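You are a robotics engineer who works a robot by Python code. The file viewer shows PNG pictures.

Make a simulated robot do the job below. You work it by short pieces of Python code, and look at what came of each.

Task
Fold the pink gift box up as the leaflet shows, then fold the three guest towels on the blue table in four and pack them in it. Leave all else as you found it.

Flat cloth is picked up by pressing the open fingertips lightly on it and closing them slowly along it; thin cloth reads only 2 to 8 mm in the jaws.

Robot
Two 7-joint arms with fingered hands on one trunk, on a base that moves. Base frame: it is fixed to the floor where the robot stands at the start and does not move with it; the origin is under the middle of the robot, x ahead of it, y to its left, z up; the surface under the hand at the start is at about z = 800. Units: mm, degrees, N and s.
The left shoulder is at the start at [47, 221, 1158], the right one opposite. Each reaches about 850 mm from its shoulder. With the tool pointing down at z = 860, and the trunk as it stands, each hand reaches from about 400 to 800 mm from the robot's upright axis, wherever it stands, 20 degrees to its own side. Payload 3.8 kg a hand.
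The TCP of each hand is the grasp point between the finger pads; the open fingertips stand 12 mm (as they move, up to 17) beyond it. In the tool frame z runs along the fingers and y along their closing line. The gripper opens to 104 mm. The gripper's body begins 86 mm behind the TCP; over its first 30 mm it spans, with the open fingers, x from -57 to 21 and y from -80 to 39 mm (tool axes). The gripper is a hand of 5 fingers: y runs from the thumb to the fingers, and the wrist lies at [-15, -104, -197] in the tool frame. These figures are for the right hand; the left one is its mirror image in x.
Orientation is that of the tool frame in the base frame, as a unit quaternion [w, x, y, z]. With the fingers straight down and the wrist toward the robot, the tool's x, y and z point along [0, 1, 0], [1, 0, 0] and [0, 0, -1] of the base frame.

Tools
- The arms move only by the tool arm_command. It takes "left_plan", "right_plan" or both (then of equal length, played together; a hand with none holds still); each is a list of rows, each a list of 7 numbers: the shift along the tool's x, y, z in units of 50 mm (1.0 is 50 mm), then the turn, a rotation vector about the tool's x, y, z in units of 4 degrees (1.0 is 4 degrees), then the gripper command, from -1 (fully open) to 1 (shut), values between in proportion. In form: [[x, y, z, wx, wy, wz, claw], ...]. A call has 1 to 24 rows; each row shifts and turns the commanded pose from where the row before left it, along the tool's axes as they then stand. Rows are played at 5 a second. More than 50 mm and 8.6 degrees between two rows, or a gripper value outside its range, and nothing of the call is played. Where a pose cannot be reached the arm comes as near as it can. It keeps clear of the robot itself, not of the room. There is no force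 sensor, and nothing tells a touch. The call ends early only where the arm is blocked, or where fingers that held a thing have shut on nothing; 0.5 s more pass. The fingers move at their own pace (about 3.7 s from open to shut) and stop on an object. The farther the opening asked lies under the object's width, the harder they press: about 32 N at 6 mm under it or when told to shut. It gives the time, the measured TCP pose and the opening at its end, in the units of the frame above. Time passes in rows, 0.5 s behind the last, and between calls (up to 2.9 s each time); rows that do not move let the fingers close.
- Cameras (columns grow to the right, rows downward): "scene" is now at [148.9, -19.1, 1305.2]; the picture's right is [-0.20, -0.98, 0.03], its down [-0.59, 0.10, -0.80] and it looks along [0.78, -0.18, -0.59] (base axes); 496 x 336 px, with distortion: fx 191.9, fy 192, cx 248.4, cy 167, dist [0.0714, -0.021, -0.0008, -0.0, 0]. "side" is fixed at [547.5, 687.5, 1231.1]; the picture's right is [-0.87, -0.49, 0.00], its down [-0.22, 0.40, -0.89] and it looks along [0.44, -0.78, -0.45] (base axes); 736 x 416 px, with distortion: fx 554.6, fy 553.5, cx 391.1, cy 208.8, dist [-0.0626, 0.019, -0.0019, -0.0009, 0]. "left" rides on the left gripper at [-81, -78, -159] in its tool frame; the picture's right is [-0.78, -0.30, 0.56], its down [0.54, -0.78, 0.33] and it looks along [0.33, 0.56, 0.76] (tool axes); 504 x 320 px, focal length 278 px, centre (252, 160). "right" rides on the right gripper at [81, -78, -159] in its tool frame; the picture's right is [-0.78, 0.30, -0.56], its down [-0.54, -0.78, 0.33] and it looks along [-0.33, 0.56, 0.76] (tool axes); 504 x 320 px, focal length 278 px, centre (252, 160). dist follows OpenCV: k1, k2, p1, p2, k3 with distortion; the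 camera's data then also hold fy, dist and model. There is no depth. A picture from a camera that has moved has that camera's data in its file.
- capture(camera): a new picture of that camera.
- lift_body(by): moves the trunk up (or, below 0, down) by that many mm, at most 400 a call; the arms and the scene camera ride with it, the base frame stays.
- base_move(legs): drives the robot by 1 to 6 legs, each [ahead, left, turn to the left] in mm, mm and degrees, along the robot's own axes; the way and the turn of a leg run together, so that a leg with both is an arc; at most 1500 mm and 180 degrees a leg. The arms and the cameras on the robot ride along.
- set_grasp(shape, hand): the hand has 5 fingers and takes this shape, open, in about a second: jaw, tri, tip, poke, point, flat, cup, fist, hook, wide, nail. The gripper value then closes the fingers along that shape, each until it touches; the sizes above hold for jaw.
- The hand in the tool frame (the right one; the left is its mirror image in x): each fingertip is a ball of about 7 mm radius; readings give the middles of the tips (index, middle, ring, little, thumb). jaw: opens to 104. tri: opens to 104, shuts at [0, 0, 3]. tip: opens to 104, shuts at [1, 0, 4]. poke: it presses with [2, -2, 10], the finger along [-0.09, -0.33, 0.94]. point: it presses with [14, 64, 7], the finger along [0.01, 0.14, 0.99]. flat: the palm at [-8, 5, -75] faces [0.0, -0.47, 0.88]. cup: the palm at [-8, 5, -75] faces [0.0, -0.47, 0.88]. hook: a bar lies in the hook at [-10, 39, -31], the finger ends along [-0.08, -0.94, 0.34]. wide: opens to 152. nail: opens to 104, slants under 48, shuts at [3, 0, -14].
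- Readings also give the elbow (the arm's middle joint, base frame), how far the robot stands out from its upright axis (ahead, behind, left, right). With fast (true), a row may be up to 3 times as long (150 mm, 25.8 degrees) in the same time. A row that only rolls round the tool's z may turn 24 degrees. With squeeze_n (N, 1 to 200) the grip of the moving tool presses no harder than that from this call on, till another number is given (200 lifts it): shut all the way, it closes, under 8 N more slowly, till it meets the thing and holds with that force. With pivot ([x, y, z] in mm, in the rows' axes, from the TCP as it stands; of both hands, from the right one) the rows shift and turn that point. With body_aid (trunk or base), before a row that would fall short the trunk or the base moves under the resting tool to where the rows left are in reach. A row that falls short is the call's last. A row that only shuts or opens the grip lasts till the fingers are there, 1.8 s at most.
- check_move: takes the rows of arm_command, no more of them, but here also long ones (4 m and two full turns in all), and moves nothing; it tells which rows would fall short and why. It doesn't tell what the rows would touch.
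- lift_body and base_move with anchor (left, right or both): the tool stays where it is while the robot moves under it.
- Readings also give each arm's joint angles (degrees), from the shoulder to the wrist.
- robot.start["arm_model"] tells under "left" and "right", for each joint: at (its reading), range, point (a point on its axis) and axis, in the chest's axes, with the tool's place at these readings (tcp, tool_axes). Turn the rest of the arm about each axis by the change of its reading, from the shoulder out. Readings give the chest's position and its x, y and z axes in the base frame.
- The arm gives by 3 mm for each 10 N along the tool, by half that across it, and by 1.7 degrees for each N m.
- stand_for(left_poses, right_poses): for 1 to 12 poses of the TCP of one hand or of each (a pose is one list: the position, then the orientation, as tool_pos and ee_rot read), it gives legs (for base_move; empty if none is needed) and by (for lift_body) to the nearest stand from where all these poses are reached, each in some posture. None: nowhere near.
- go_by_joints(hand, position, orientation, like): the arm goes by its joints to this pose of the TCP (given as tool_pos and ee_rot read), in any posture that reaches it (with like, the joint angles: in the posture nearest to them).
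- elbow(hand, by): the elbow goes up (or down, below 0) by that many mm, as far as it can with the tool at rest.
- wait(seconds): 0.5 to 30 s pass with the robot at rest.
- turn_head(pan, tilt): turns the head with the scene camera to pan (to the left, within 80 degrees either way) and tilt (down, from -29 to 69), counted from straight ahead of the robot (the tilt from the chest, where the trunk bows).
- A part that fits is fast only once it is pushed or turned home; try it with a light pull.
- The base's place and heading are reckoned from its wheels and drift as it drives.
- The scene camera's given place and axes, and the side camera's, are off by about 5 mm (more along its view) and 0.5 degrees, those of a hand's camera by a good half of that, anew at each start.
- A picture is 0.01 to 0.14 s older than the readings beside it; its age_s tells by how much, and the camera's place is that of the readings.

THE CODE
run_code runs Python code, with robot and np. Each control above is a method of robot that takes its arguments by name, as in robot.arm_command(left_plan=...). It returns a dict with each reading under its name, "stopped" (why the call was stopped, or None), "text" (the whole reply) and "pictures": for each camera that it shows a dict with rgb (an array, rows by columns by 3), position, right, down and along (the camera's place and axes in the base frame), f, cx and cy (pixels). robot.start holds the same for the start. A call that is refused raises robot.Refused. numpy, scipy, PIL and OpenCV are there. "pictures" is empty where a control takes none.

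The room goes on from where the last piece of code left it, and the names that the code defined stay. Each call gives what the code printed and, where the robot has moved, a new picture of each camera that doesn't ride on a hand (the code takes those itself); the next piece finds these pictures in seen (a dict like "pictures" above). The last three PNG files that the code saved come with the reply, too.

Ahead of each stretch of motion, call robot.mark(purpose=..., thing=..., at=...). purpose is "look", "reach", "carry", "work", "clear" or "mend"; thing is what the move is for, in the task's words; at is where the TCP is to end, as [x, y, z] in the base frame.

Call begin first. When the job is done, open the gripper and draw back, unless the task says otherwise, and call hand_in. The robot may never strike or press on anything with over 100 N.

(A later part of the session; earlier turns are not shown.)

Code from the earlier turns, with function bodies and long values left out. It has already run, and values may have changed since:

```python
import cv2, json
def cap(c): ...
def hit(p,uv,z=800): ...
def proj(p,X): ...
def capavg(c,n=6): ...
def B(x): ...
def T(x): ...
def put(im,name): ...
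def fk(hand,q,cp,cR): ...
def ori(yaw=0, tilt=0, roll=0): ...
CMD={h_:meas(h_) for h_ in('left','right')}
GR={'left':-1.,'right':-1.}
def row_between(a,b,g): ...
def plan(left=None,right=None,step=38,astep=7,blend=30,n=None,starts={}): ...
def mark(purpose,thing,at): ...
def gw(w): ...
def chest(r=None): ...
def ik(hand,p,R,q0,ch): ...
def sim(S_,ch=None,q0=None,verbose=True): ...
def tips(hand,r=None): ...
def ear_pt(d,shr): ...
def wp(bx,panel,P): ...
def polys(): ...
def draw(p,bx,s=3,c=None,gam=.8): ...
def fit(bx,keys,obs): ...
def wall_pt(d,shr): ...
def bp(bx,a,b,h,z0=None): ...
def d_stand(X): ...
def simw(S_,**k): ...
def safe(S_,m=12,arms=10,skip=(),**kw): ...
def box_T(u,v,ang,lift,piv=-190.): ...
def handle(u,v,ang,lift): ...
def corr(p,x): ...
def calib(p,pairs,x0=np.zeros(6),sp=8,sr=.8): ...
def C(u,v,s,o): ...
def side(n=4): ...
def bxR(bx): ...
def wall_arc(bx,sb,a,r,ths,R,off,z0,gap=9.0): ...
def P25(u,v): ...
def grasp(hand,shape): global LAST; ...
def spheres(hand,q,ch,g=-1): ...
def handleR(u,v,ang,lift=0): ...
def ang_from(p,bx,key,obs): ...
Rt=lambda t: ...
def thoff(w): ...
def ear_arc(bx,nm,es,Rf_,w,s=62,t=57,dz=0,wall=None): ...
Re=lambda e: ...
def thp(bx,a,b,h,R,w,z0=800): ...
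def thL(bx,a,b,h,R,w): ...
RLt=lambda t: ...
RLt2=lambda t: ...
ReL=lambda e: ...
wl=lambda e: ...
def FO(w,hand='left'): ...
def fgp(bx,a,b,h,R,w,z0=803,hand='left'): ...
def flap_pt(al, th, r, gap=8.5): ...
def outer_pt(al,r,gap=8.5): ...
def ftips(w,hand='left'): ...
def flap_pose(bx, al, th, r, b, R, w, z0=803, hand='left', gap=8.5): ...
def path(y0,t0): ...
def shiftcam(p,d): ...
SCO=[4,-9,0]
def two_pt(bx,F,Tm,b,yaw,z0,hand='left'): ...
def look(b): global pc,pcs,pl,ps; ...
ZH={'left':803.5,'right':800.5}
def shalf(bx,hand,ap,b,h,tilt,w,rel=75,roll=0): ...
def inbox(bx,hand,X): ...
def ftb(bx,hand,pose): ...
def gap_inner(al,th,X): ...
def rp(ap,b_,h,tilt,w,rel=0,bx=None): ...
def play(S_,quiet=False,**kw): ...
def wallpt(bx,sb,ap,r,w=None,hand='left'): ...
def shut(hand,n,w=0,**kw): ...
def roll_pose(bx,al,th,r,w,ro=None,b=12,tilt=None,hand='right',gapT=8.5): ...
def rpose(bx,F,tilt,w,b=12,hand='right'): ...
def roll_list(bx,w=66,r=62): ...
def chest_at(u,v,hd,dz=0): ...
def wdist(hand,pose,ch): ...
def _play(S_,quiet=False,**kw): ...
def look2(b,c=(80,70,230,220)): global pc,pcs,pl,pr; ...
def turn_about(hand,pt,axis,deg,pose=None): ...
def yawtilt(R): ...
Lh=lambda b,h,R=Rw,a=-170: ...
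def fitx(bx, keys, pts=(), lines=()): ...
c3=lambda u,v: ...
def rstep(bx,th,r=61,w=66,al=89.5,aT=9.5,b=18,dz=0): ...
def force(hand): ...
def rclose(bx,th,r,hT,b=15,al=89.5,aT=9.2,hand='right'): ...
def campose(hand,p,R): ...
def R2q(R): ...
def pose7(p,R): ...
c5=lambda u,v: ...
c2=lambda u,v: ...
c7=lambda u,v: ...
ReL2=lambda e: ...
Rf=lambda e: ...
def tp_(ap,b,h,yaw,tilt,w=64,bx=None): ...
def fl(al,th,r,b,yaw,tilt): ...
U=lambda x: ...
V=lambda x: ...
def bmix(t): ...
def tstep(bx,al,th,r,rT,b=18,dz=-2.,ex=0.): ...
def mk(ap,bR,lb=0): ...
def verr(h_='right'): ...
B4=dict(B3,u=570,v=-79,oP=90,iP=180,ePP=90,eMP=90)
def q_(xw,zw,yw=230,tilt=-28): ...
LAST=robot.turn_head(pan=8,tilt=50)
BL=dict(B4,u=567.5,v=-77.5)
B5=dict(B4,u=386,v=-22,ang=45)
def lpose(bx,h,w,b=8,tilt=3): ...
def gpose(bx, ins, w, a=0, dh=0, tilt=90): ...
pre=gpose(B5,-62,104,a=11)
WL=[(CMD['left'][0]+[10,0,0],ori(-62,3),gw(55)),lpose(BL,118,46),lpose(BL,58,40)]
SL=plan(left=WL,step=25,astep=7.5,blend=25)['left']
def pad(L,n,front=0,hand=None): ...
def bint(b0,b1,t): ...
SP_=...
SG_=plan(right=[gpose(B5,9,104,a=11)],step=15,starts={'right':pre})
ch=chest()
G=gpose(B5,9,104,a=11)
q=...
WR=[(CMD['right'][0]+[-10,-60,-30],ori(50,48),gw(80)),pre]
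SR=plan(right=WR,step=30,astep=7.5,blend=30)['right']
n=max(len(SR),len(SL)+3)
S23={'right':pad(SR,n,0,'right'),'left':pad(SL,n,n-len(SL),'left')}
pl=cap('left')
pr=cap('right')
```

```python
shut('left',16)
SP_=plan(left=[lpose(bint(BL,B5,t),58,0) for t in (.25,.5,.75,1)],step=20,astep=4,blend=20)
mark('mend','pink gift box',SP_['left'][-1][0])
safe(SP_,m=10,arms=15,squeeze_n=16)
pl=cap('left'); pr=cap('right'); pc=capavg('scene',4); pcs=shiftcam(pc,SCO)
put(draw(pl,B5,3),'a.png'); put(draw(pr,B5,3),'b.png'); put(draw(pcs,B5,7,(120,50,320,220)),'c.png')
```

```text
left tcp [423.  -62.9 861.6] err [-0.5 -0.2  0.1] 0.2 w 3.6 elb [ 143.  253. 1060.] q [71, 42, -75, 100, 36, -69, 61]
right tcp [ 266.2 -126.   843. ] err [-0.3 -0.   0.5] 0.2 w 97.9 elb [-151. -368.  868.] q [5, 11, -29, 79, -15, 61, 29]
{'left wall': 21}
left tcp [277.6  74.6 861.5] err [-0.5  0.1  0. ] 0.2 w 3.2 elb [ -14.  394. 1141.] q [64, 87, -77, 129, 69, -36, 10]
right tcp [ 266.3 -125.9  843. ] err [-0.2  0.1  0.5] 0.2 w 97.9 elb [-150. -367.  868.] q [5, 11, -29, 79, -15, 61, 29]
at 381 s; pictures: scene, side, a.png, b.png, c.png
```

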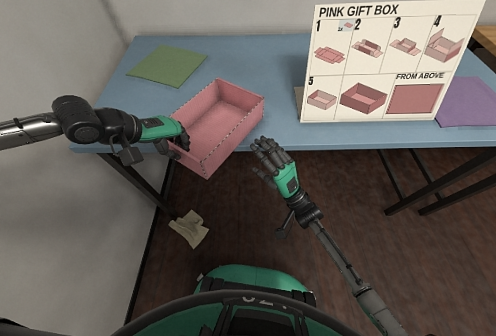

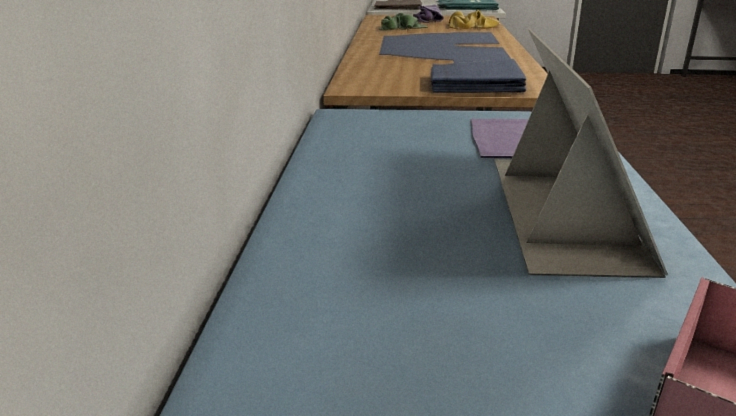

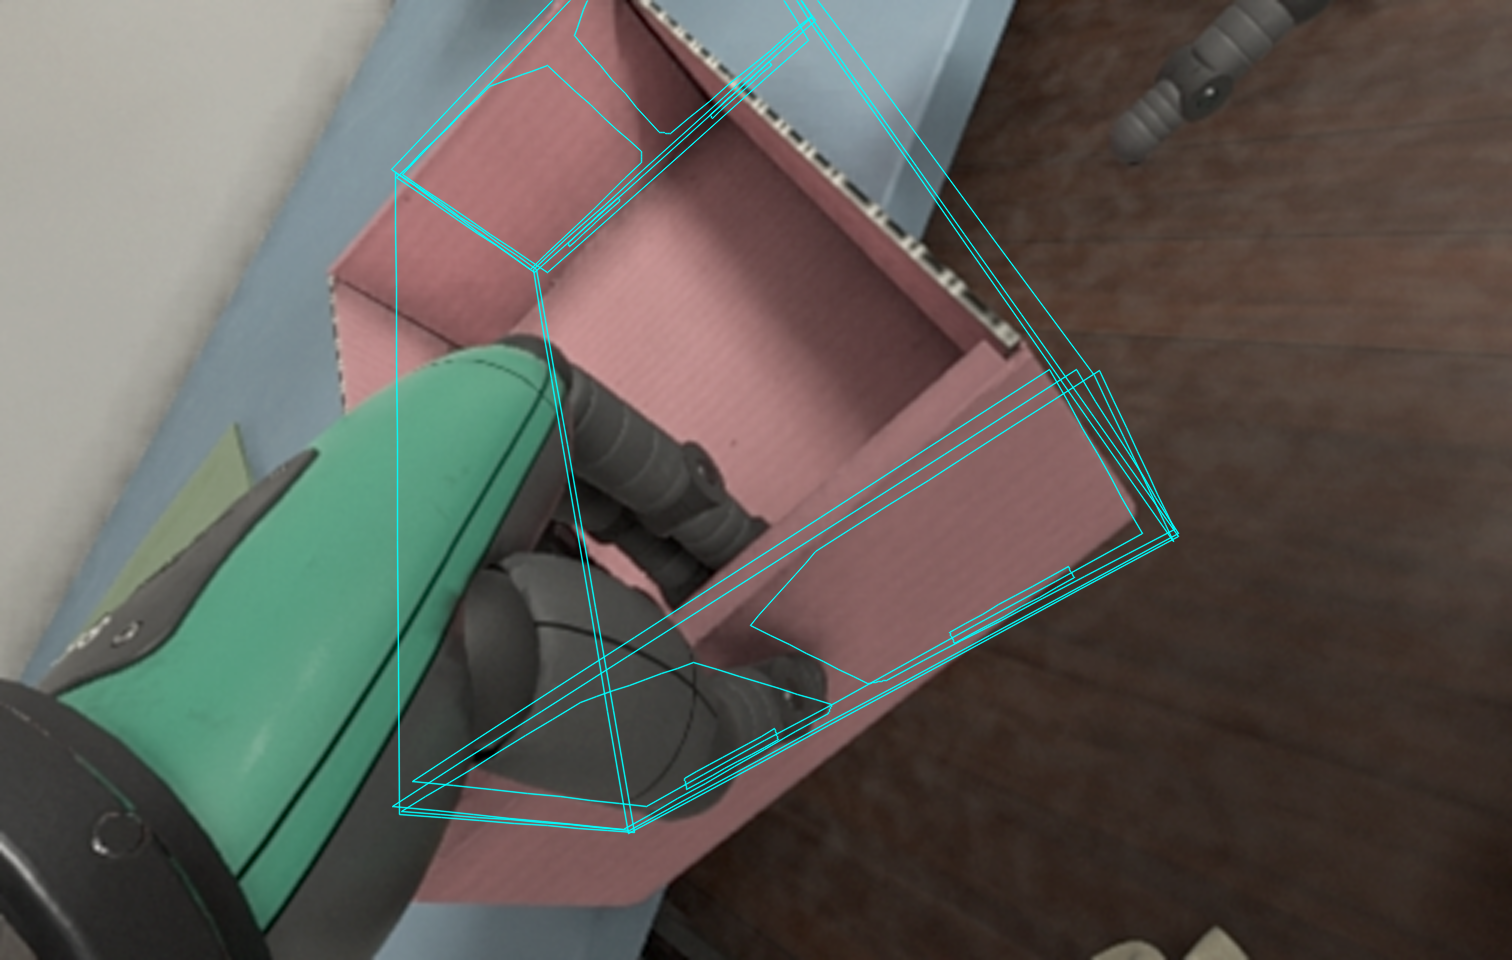

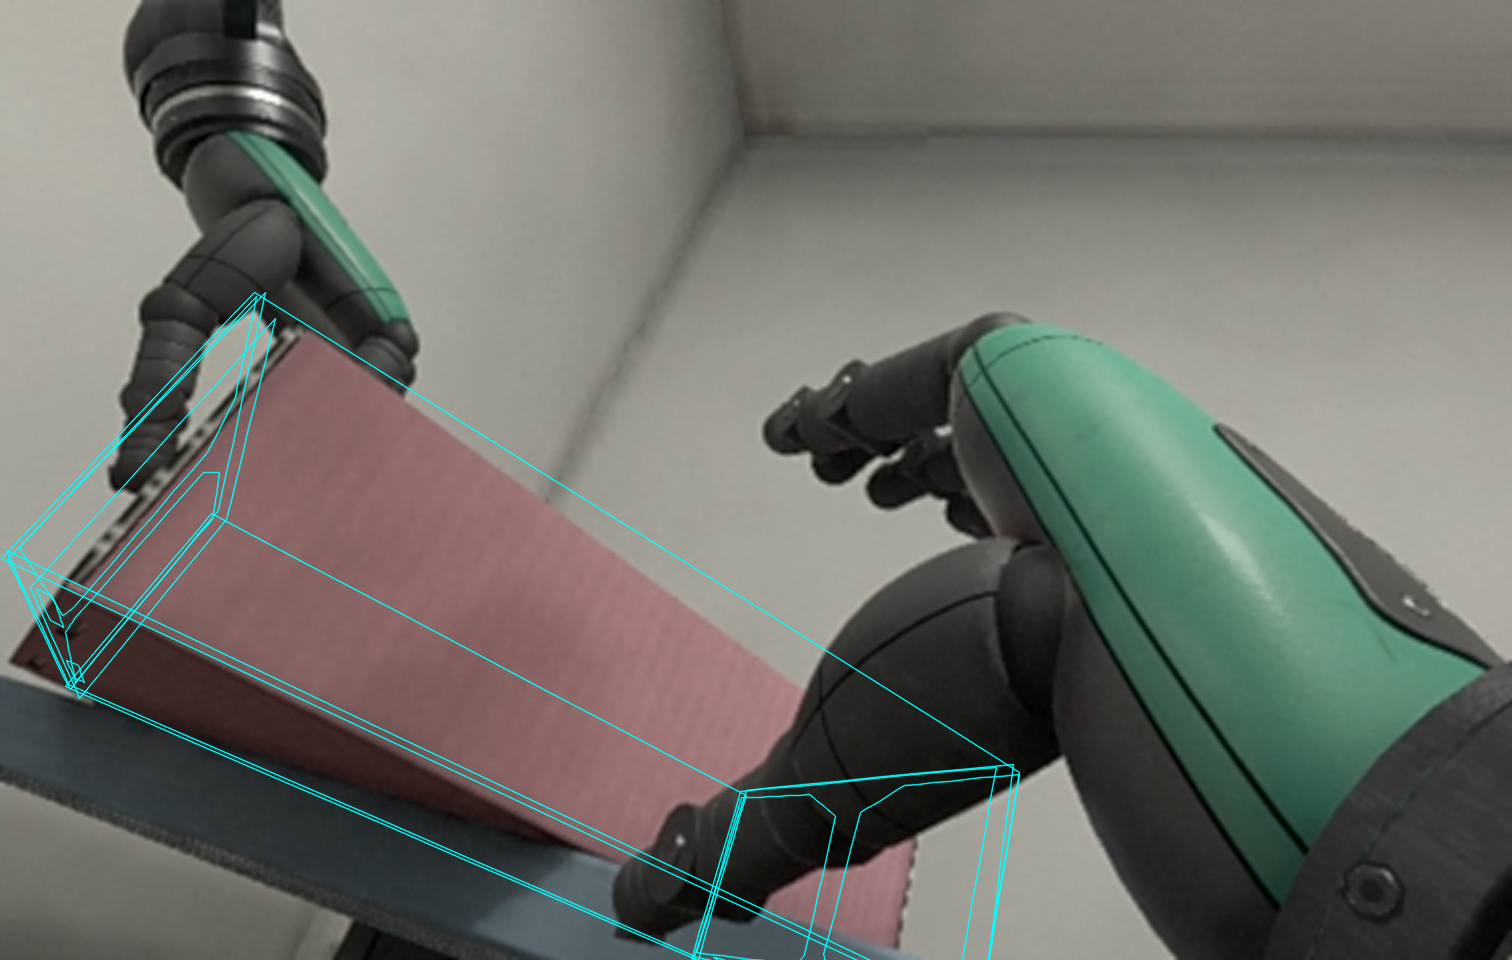

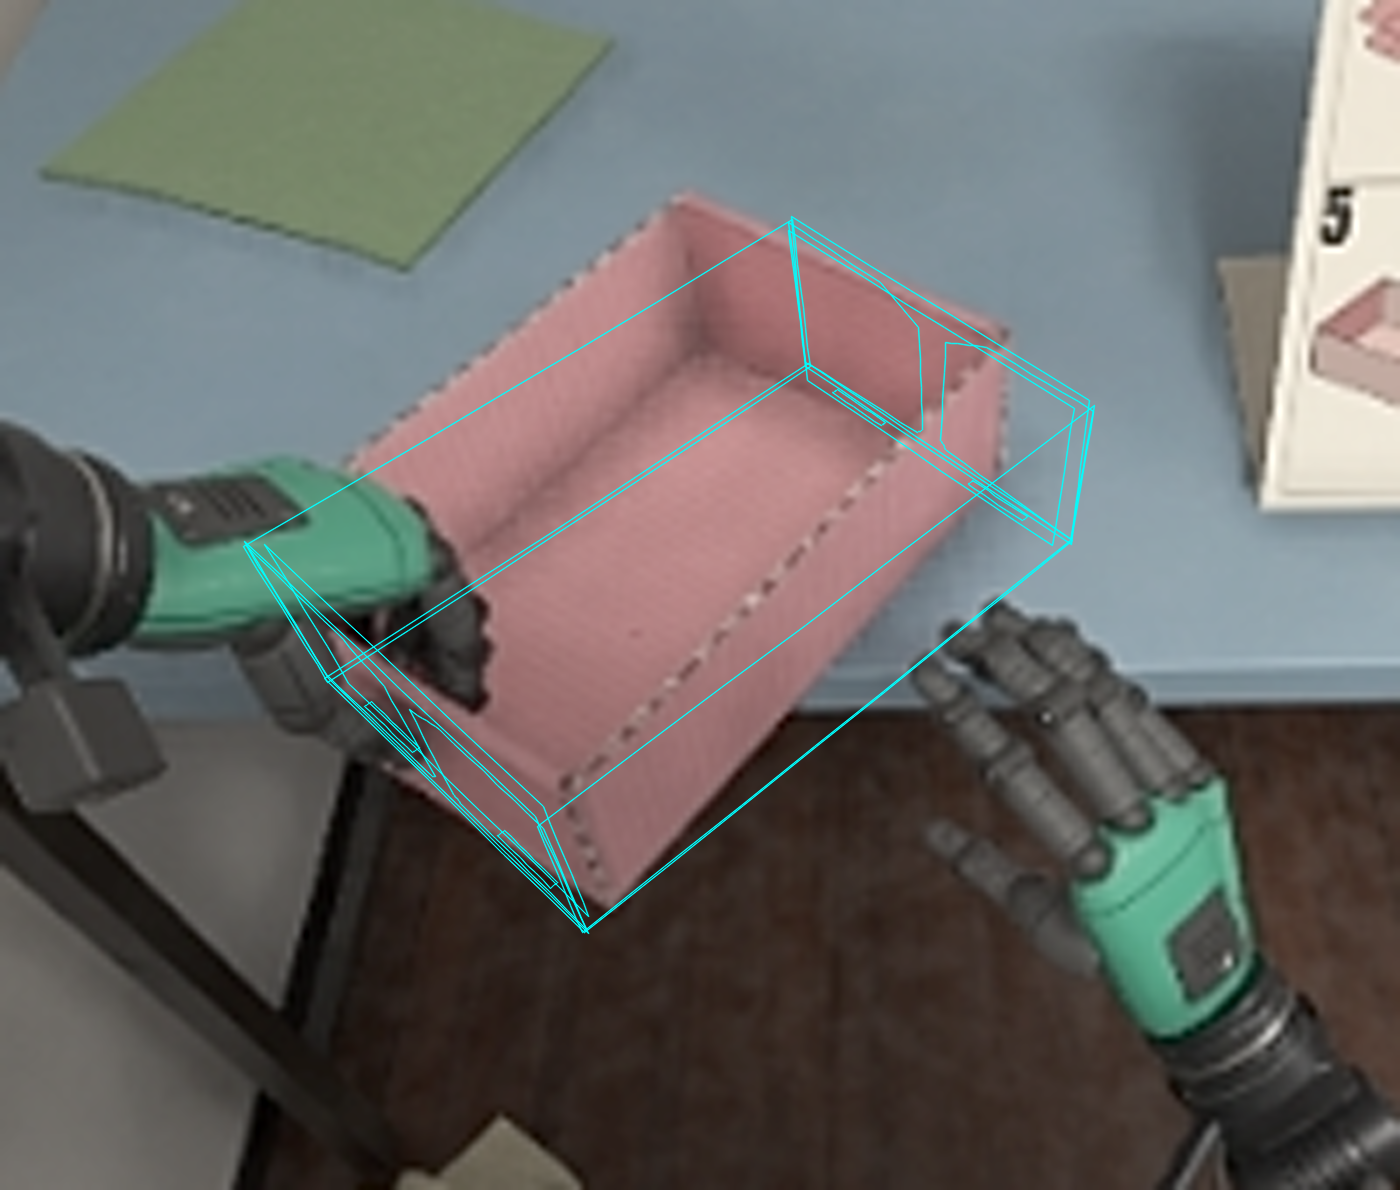

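```python
V2=lambda x:np.array(x)/7+[120,50]-.43
PT=[(pr,'wP',(145,175),U([303,328])),(pr,'b',(149,93),U([72,585])),(pr,'b',(149,-93),U([10,662])),(pl,'wM',(-145,-175),U([330,272])),(pl,'wP',(145,175),U([1015,342])),(pl,'b',(149,93),U([1137,515])),(pl,'b',(149,-93),U([645,903])),(pcs,'wM',(-145,-175),V2([672,200])),(pcs,'wP',(-145,175),V2([1005,335])),(pcs,'b',(149,93),V2([612,908])),(pcs,'wP',(145,175),V2([565,778]))]
LN=[(pr,'wP',(145,175),(-145,175),U([[410,400],[800,685]])),(pr,'b',(145,93),(-145,93),U([[200,655],[555,845]]))]
b0=dict(B5,u=400,v=0,ang=56,wM=89,wP=89)
B6=fitx(b0,['u','v','ang','wP','wM'],PT,LN)
B6r=fitx(dict(B6,z=802),['u','v','z'],PT[:3],LN)
put(draw(pr,B6,3),'b.png'); put(draw(pl,B6,3),'a.png')
for a in (0,10,20,30,40): print(a,bp(B6,a,85,0).round(),bp(B6,a,93,0).round())
for x in ((cap('right'),),): pass
print(T(hit(pr,U([[0,678],[430,805],[620,868]]),800.5)))
```

```text
{'u': 402.3, 'v': 2.2, 'ang': 54.8, 'wP': 88.8, 'wM': 90.5} res px [ 1.3  3.9 -2.2 -0.8  0.4 -0.8 -0.5 -0.   0.5 -0.3 -0.  -2.2 -3.8  0.2
  1.7  0.  -0.3  0.6 -1.7 -0.  -0.8  1.3 -3.6 -3.2  0.9  3.5]
{'u': 396.0, 'v': -7.4, 'z': 801.2} res px [ 4.3  1.1 -2.6 -0.2 -0.2  0.4 -0.  -0.3  0.4  3.1]
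0 [353. -67. 800.] [349. -74. 800.]
10 [345. -61. 800.] [341. -68. 800.]
20 [337. -56. 800.] [332. -62. 800.]
30 [329. -50. 800.] [324. -57. 800.]
40 [321. -44. 800.] [316. -51. 800.]
[[363.40108457 204.27364114 800.5       ]
 [341.44049996 -21.9709912  800.5       ]
 [346.21533554 -85.95518089 800.5       ]]
at 383 s; pictures: b.png, a.png
```

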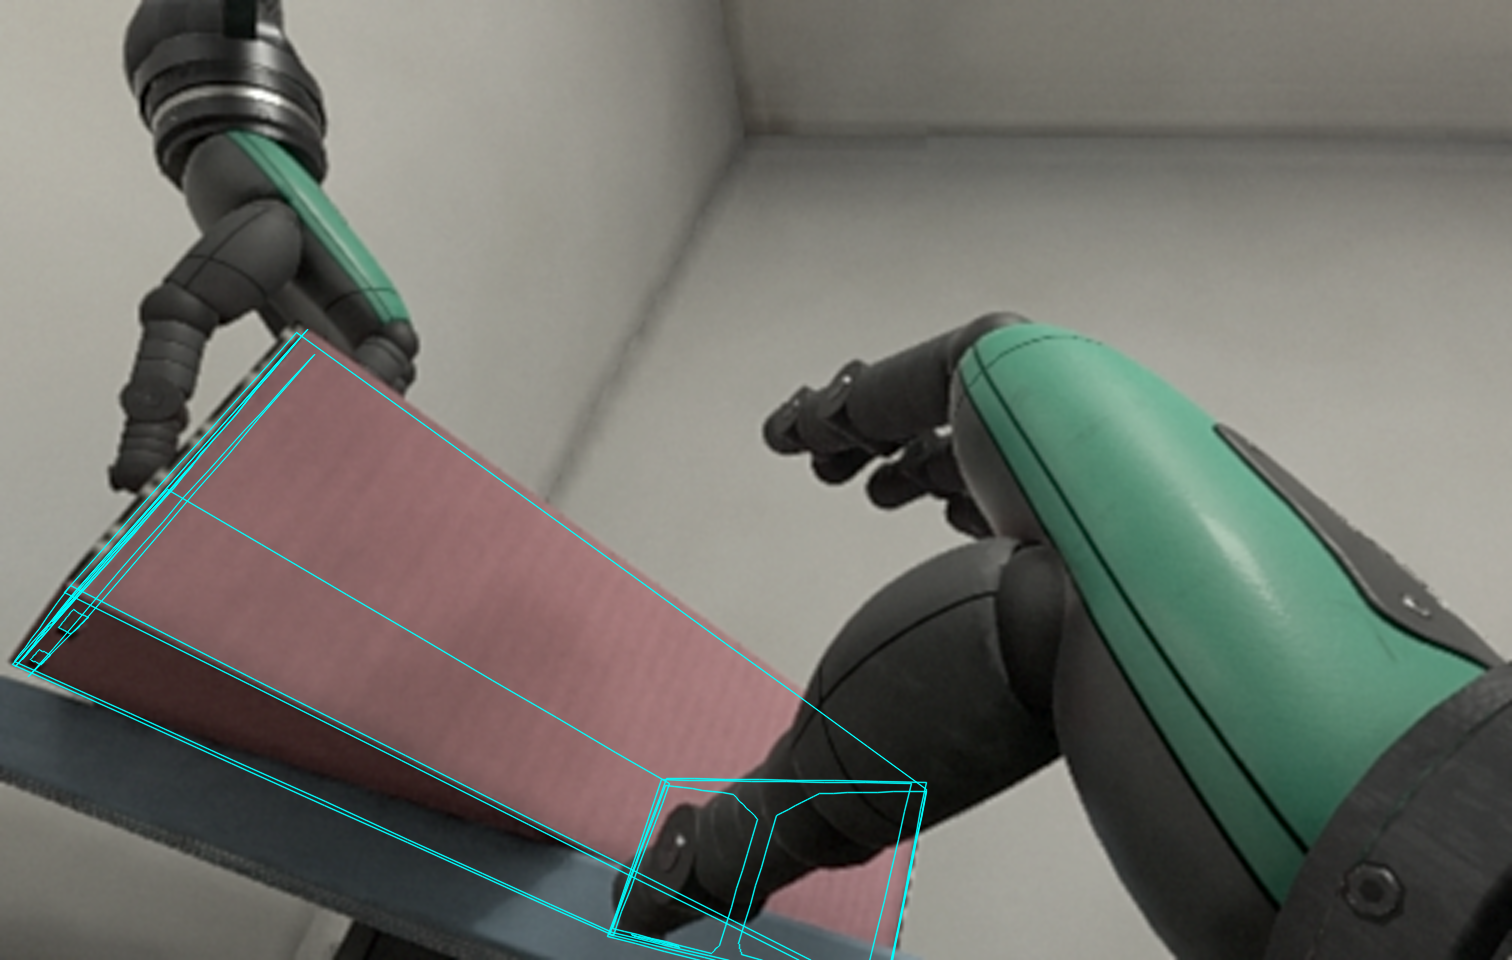

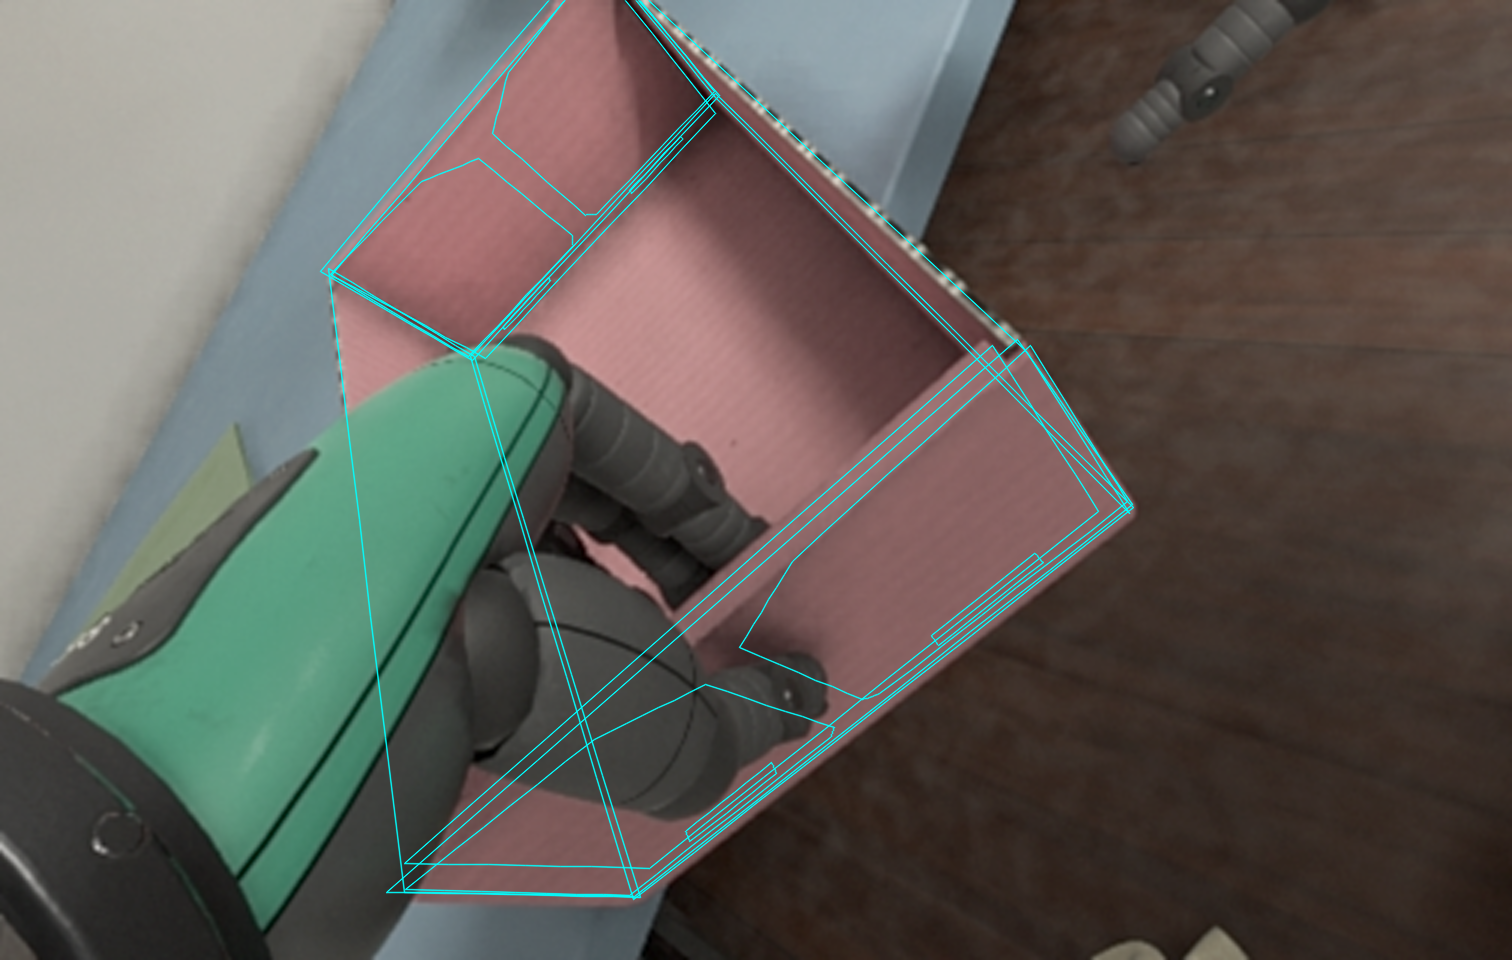

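```python
B7=dict(B6,u=B6['u']-26-3,v=B6['v']-2-2,ang=54.5)
pL,RL=CMD['left']
SL=plan(left=[(pL+[-26,-2,0],RL)],n=4)['left']
SR=plan(right=[gpose(B7,-26,104,a=12)],n=4)['right']
mark('mend','pink gift box',SR[-1][0])
safe({'left':SL,'right':SR},m=0,arms=15,squeeze_n=16)
pl=cap('left'); pr=capavg('right',3); pc=capavg('scene',4); pcs=shiftcam(pc,SCO)
put(draw(pl,B7,3),'a.png'); put(draw(pr,B7,3),'b.png'); put(draw(pcs,B7,7,(120,50,320,220)),'c.png')
print(LAST['right_fingertips'])
```

```text
{'left wall': 16}
left tcp [252.   72.3 861.6] err [-0.2 -0.2  0.1] 0.3 w 3.1 elb [ -29.  399. 1150.] q [63, 91, -77, 134, 65, -35, 15]
right tcp [292.6 -94.1 843. ] err [-0.1  0.   0.5] 0.2 w 97.9 elb [ -94. -362.  875.] q [16, 8, -34, 67, -17, 65, 36]
[[5.7, 56.1, 3.0], [-10.6, 58.9, 4.5], [-28.3, 60.6, -0.2], [-41.9, 54.1, -17.6], [0.0, -58.8, 2.1]]
at 385 s; pictures: scene, side, a.png, b.png, c.png
```

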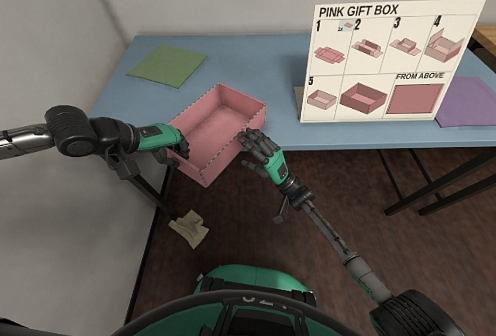

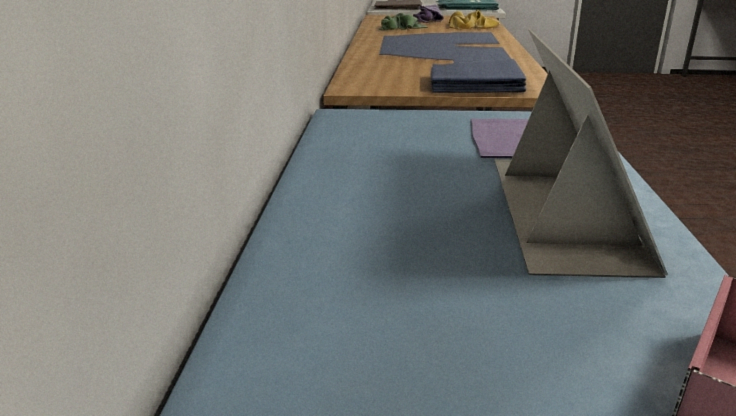

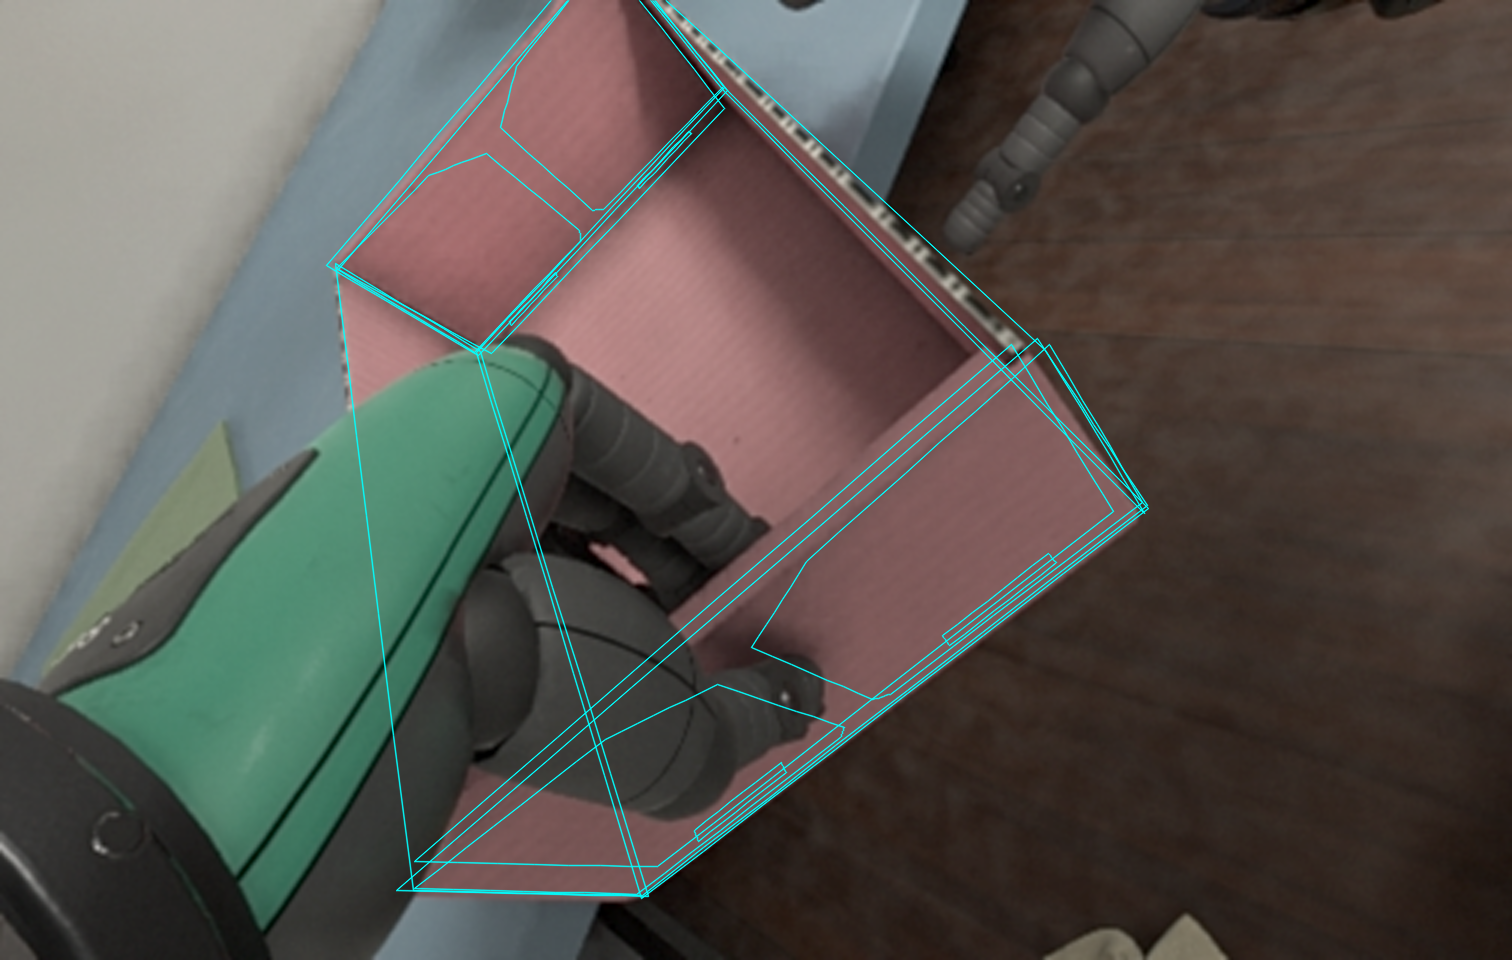

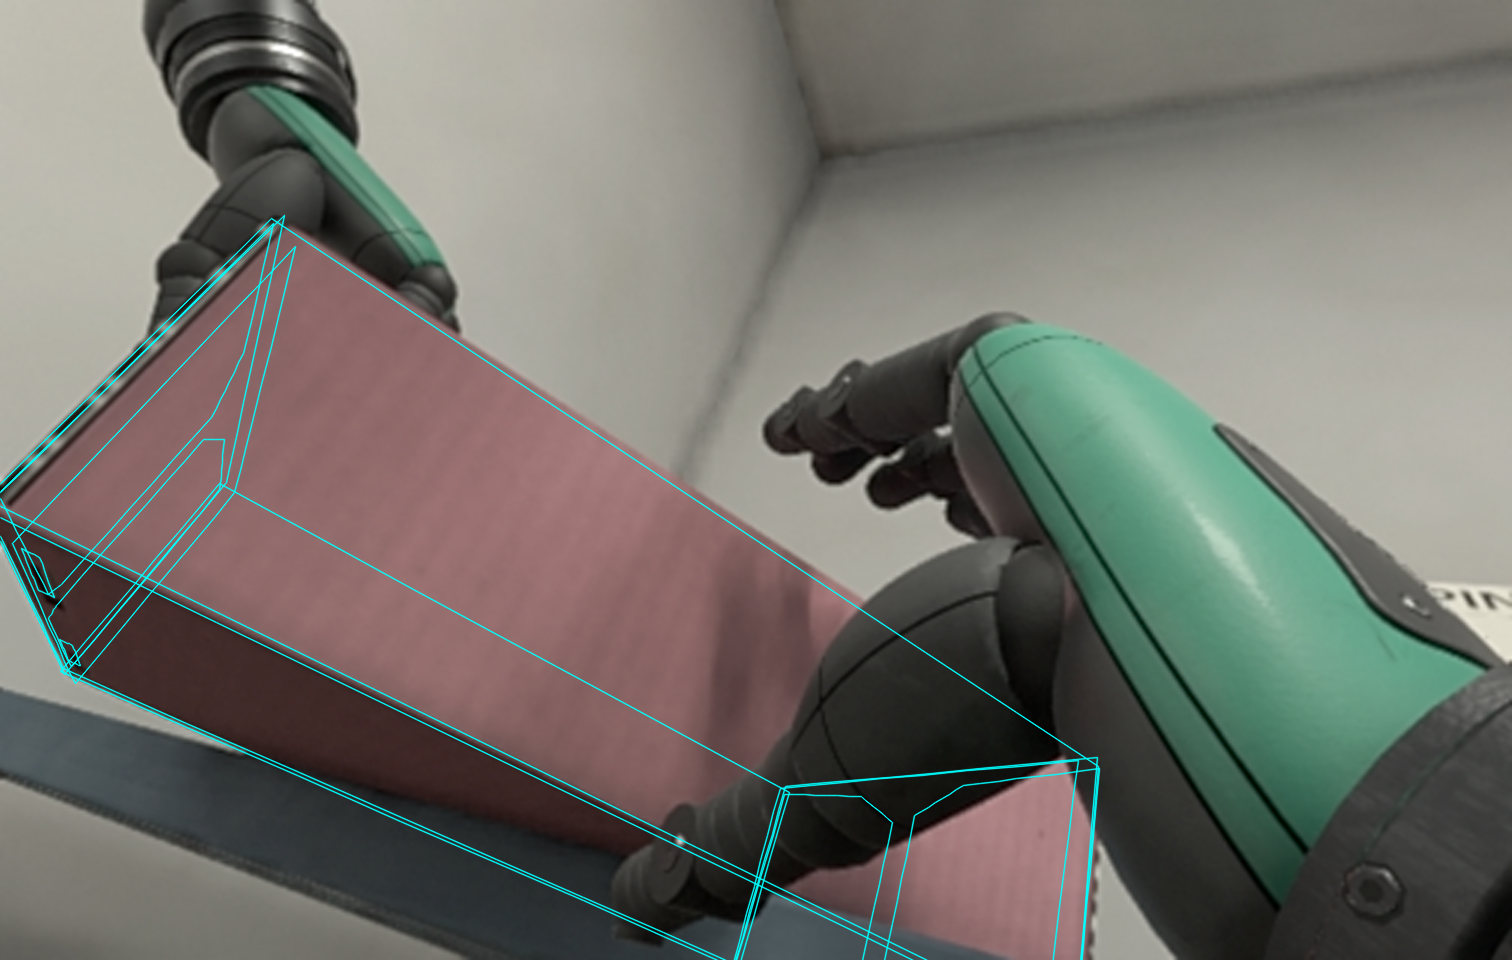

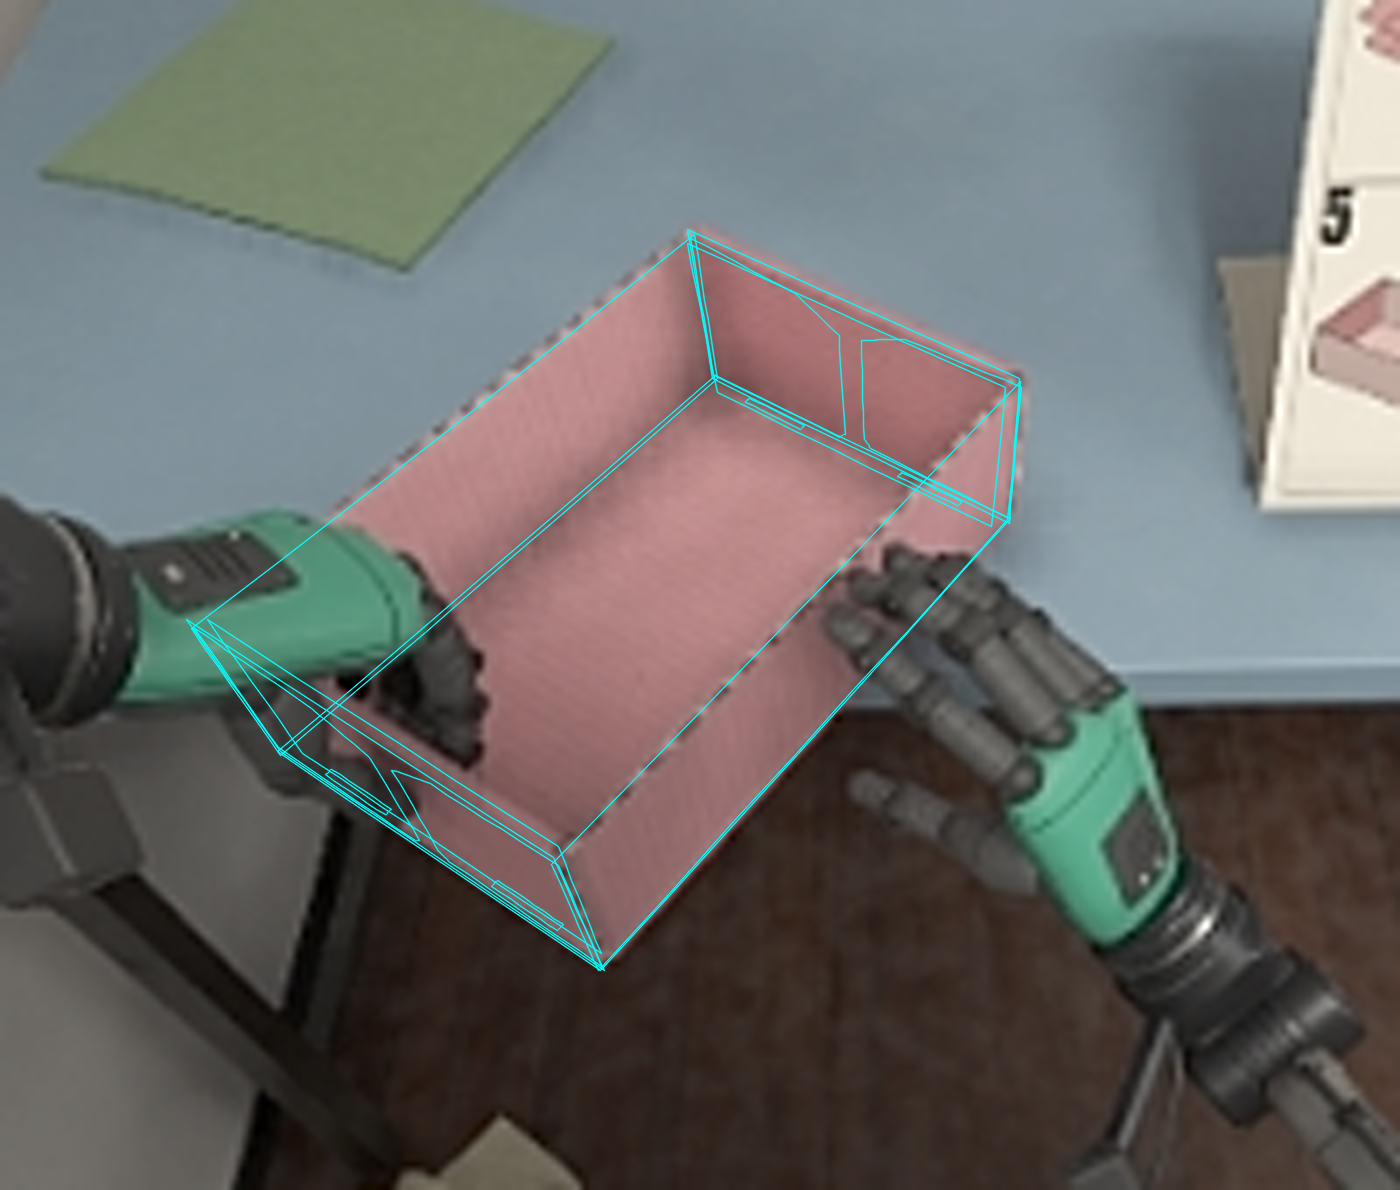

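```python
G=gpose(B7,10,104,a=12)
mark('mend','pink gift box',G[0])
safe(plan(right=[G],n=3),m=0,arms=15)
pl=capavg('left',3); pr=capavg('right',3); pc=capavg('scene',6); pcs=shiftcam(pc,SCO)
def dots(im,p,X,s,c=(0,0),r=7.2):
    for x in np.atleast_2d(X):
        uv=(proj(p,B(x)).ravel()-c[:2]+.5)*s-.5; d=np.linalg.norm(B(x)-p['position']); cv2.circle(im,tuple(int(round(k)) for k in uv),int(r*p['f']/d*s),(255,255,0),1,cv2.LINE_AA)
    return im
put(dots(draw(pl,B7,3),pl,tips('right'),3),'a.png'); put(dots(draw(pr,B7,3),pr,tips('right'),3),'b.png'); put(dots(draw(pcs,B7,14,(190,100,290,180)),pcs,tips('right'),14,(190,100)),'c.png')
print((inbox(B7,'right',tips('right'))+[148,0,0]).round(1))
```

```text
{}
left tcp [252.3  72.3 861.6] err [ 0.1 -0.2  0.1] 0.3 w 3.1 elb [ -29.  399. 1150.] q [63, 91, -77, 134, 65, -35, 15]
right tcp [313.3 -63.7 842.4] err [-0.3  1.1 -0.1] 0.3 w 97.9 elb [ -67. -337.  880.] q [21, 3, -35, 60, -18, 65, 34]
[[ 18.9  82.4  98. ]
 [  2.6  80.9 100.9]
 [-15.1  85.6 102.6]
 [-28.8 103.   96.1]
 [ 12.7  83.1 -16.9]]
at 386 s; pictures: scene, side, a.png, b.png, c.png
```

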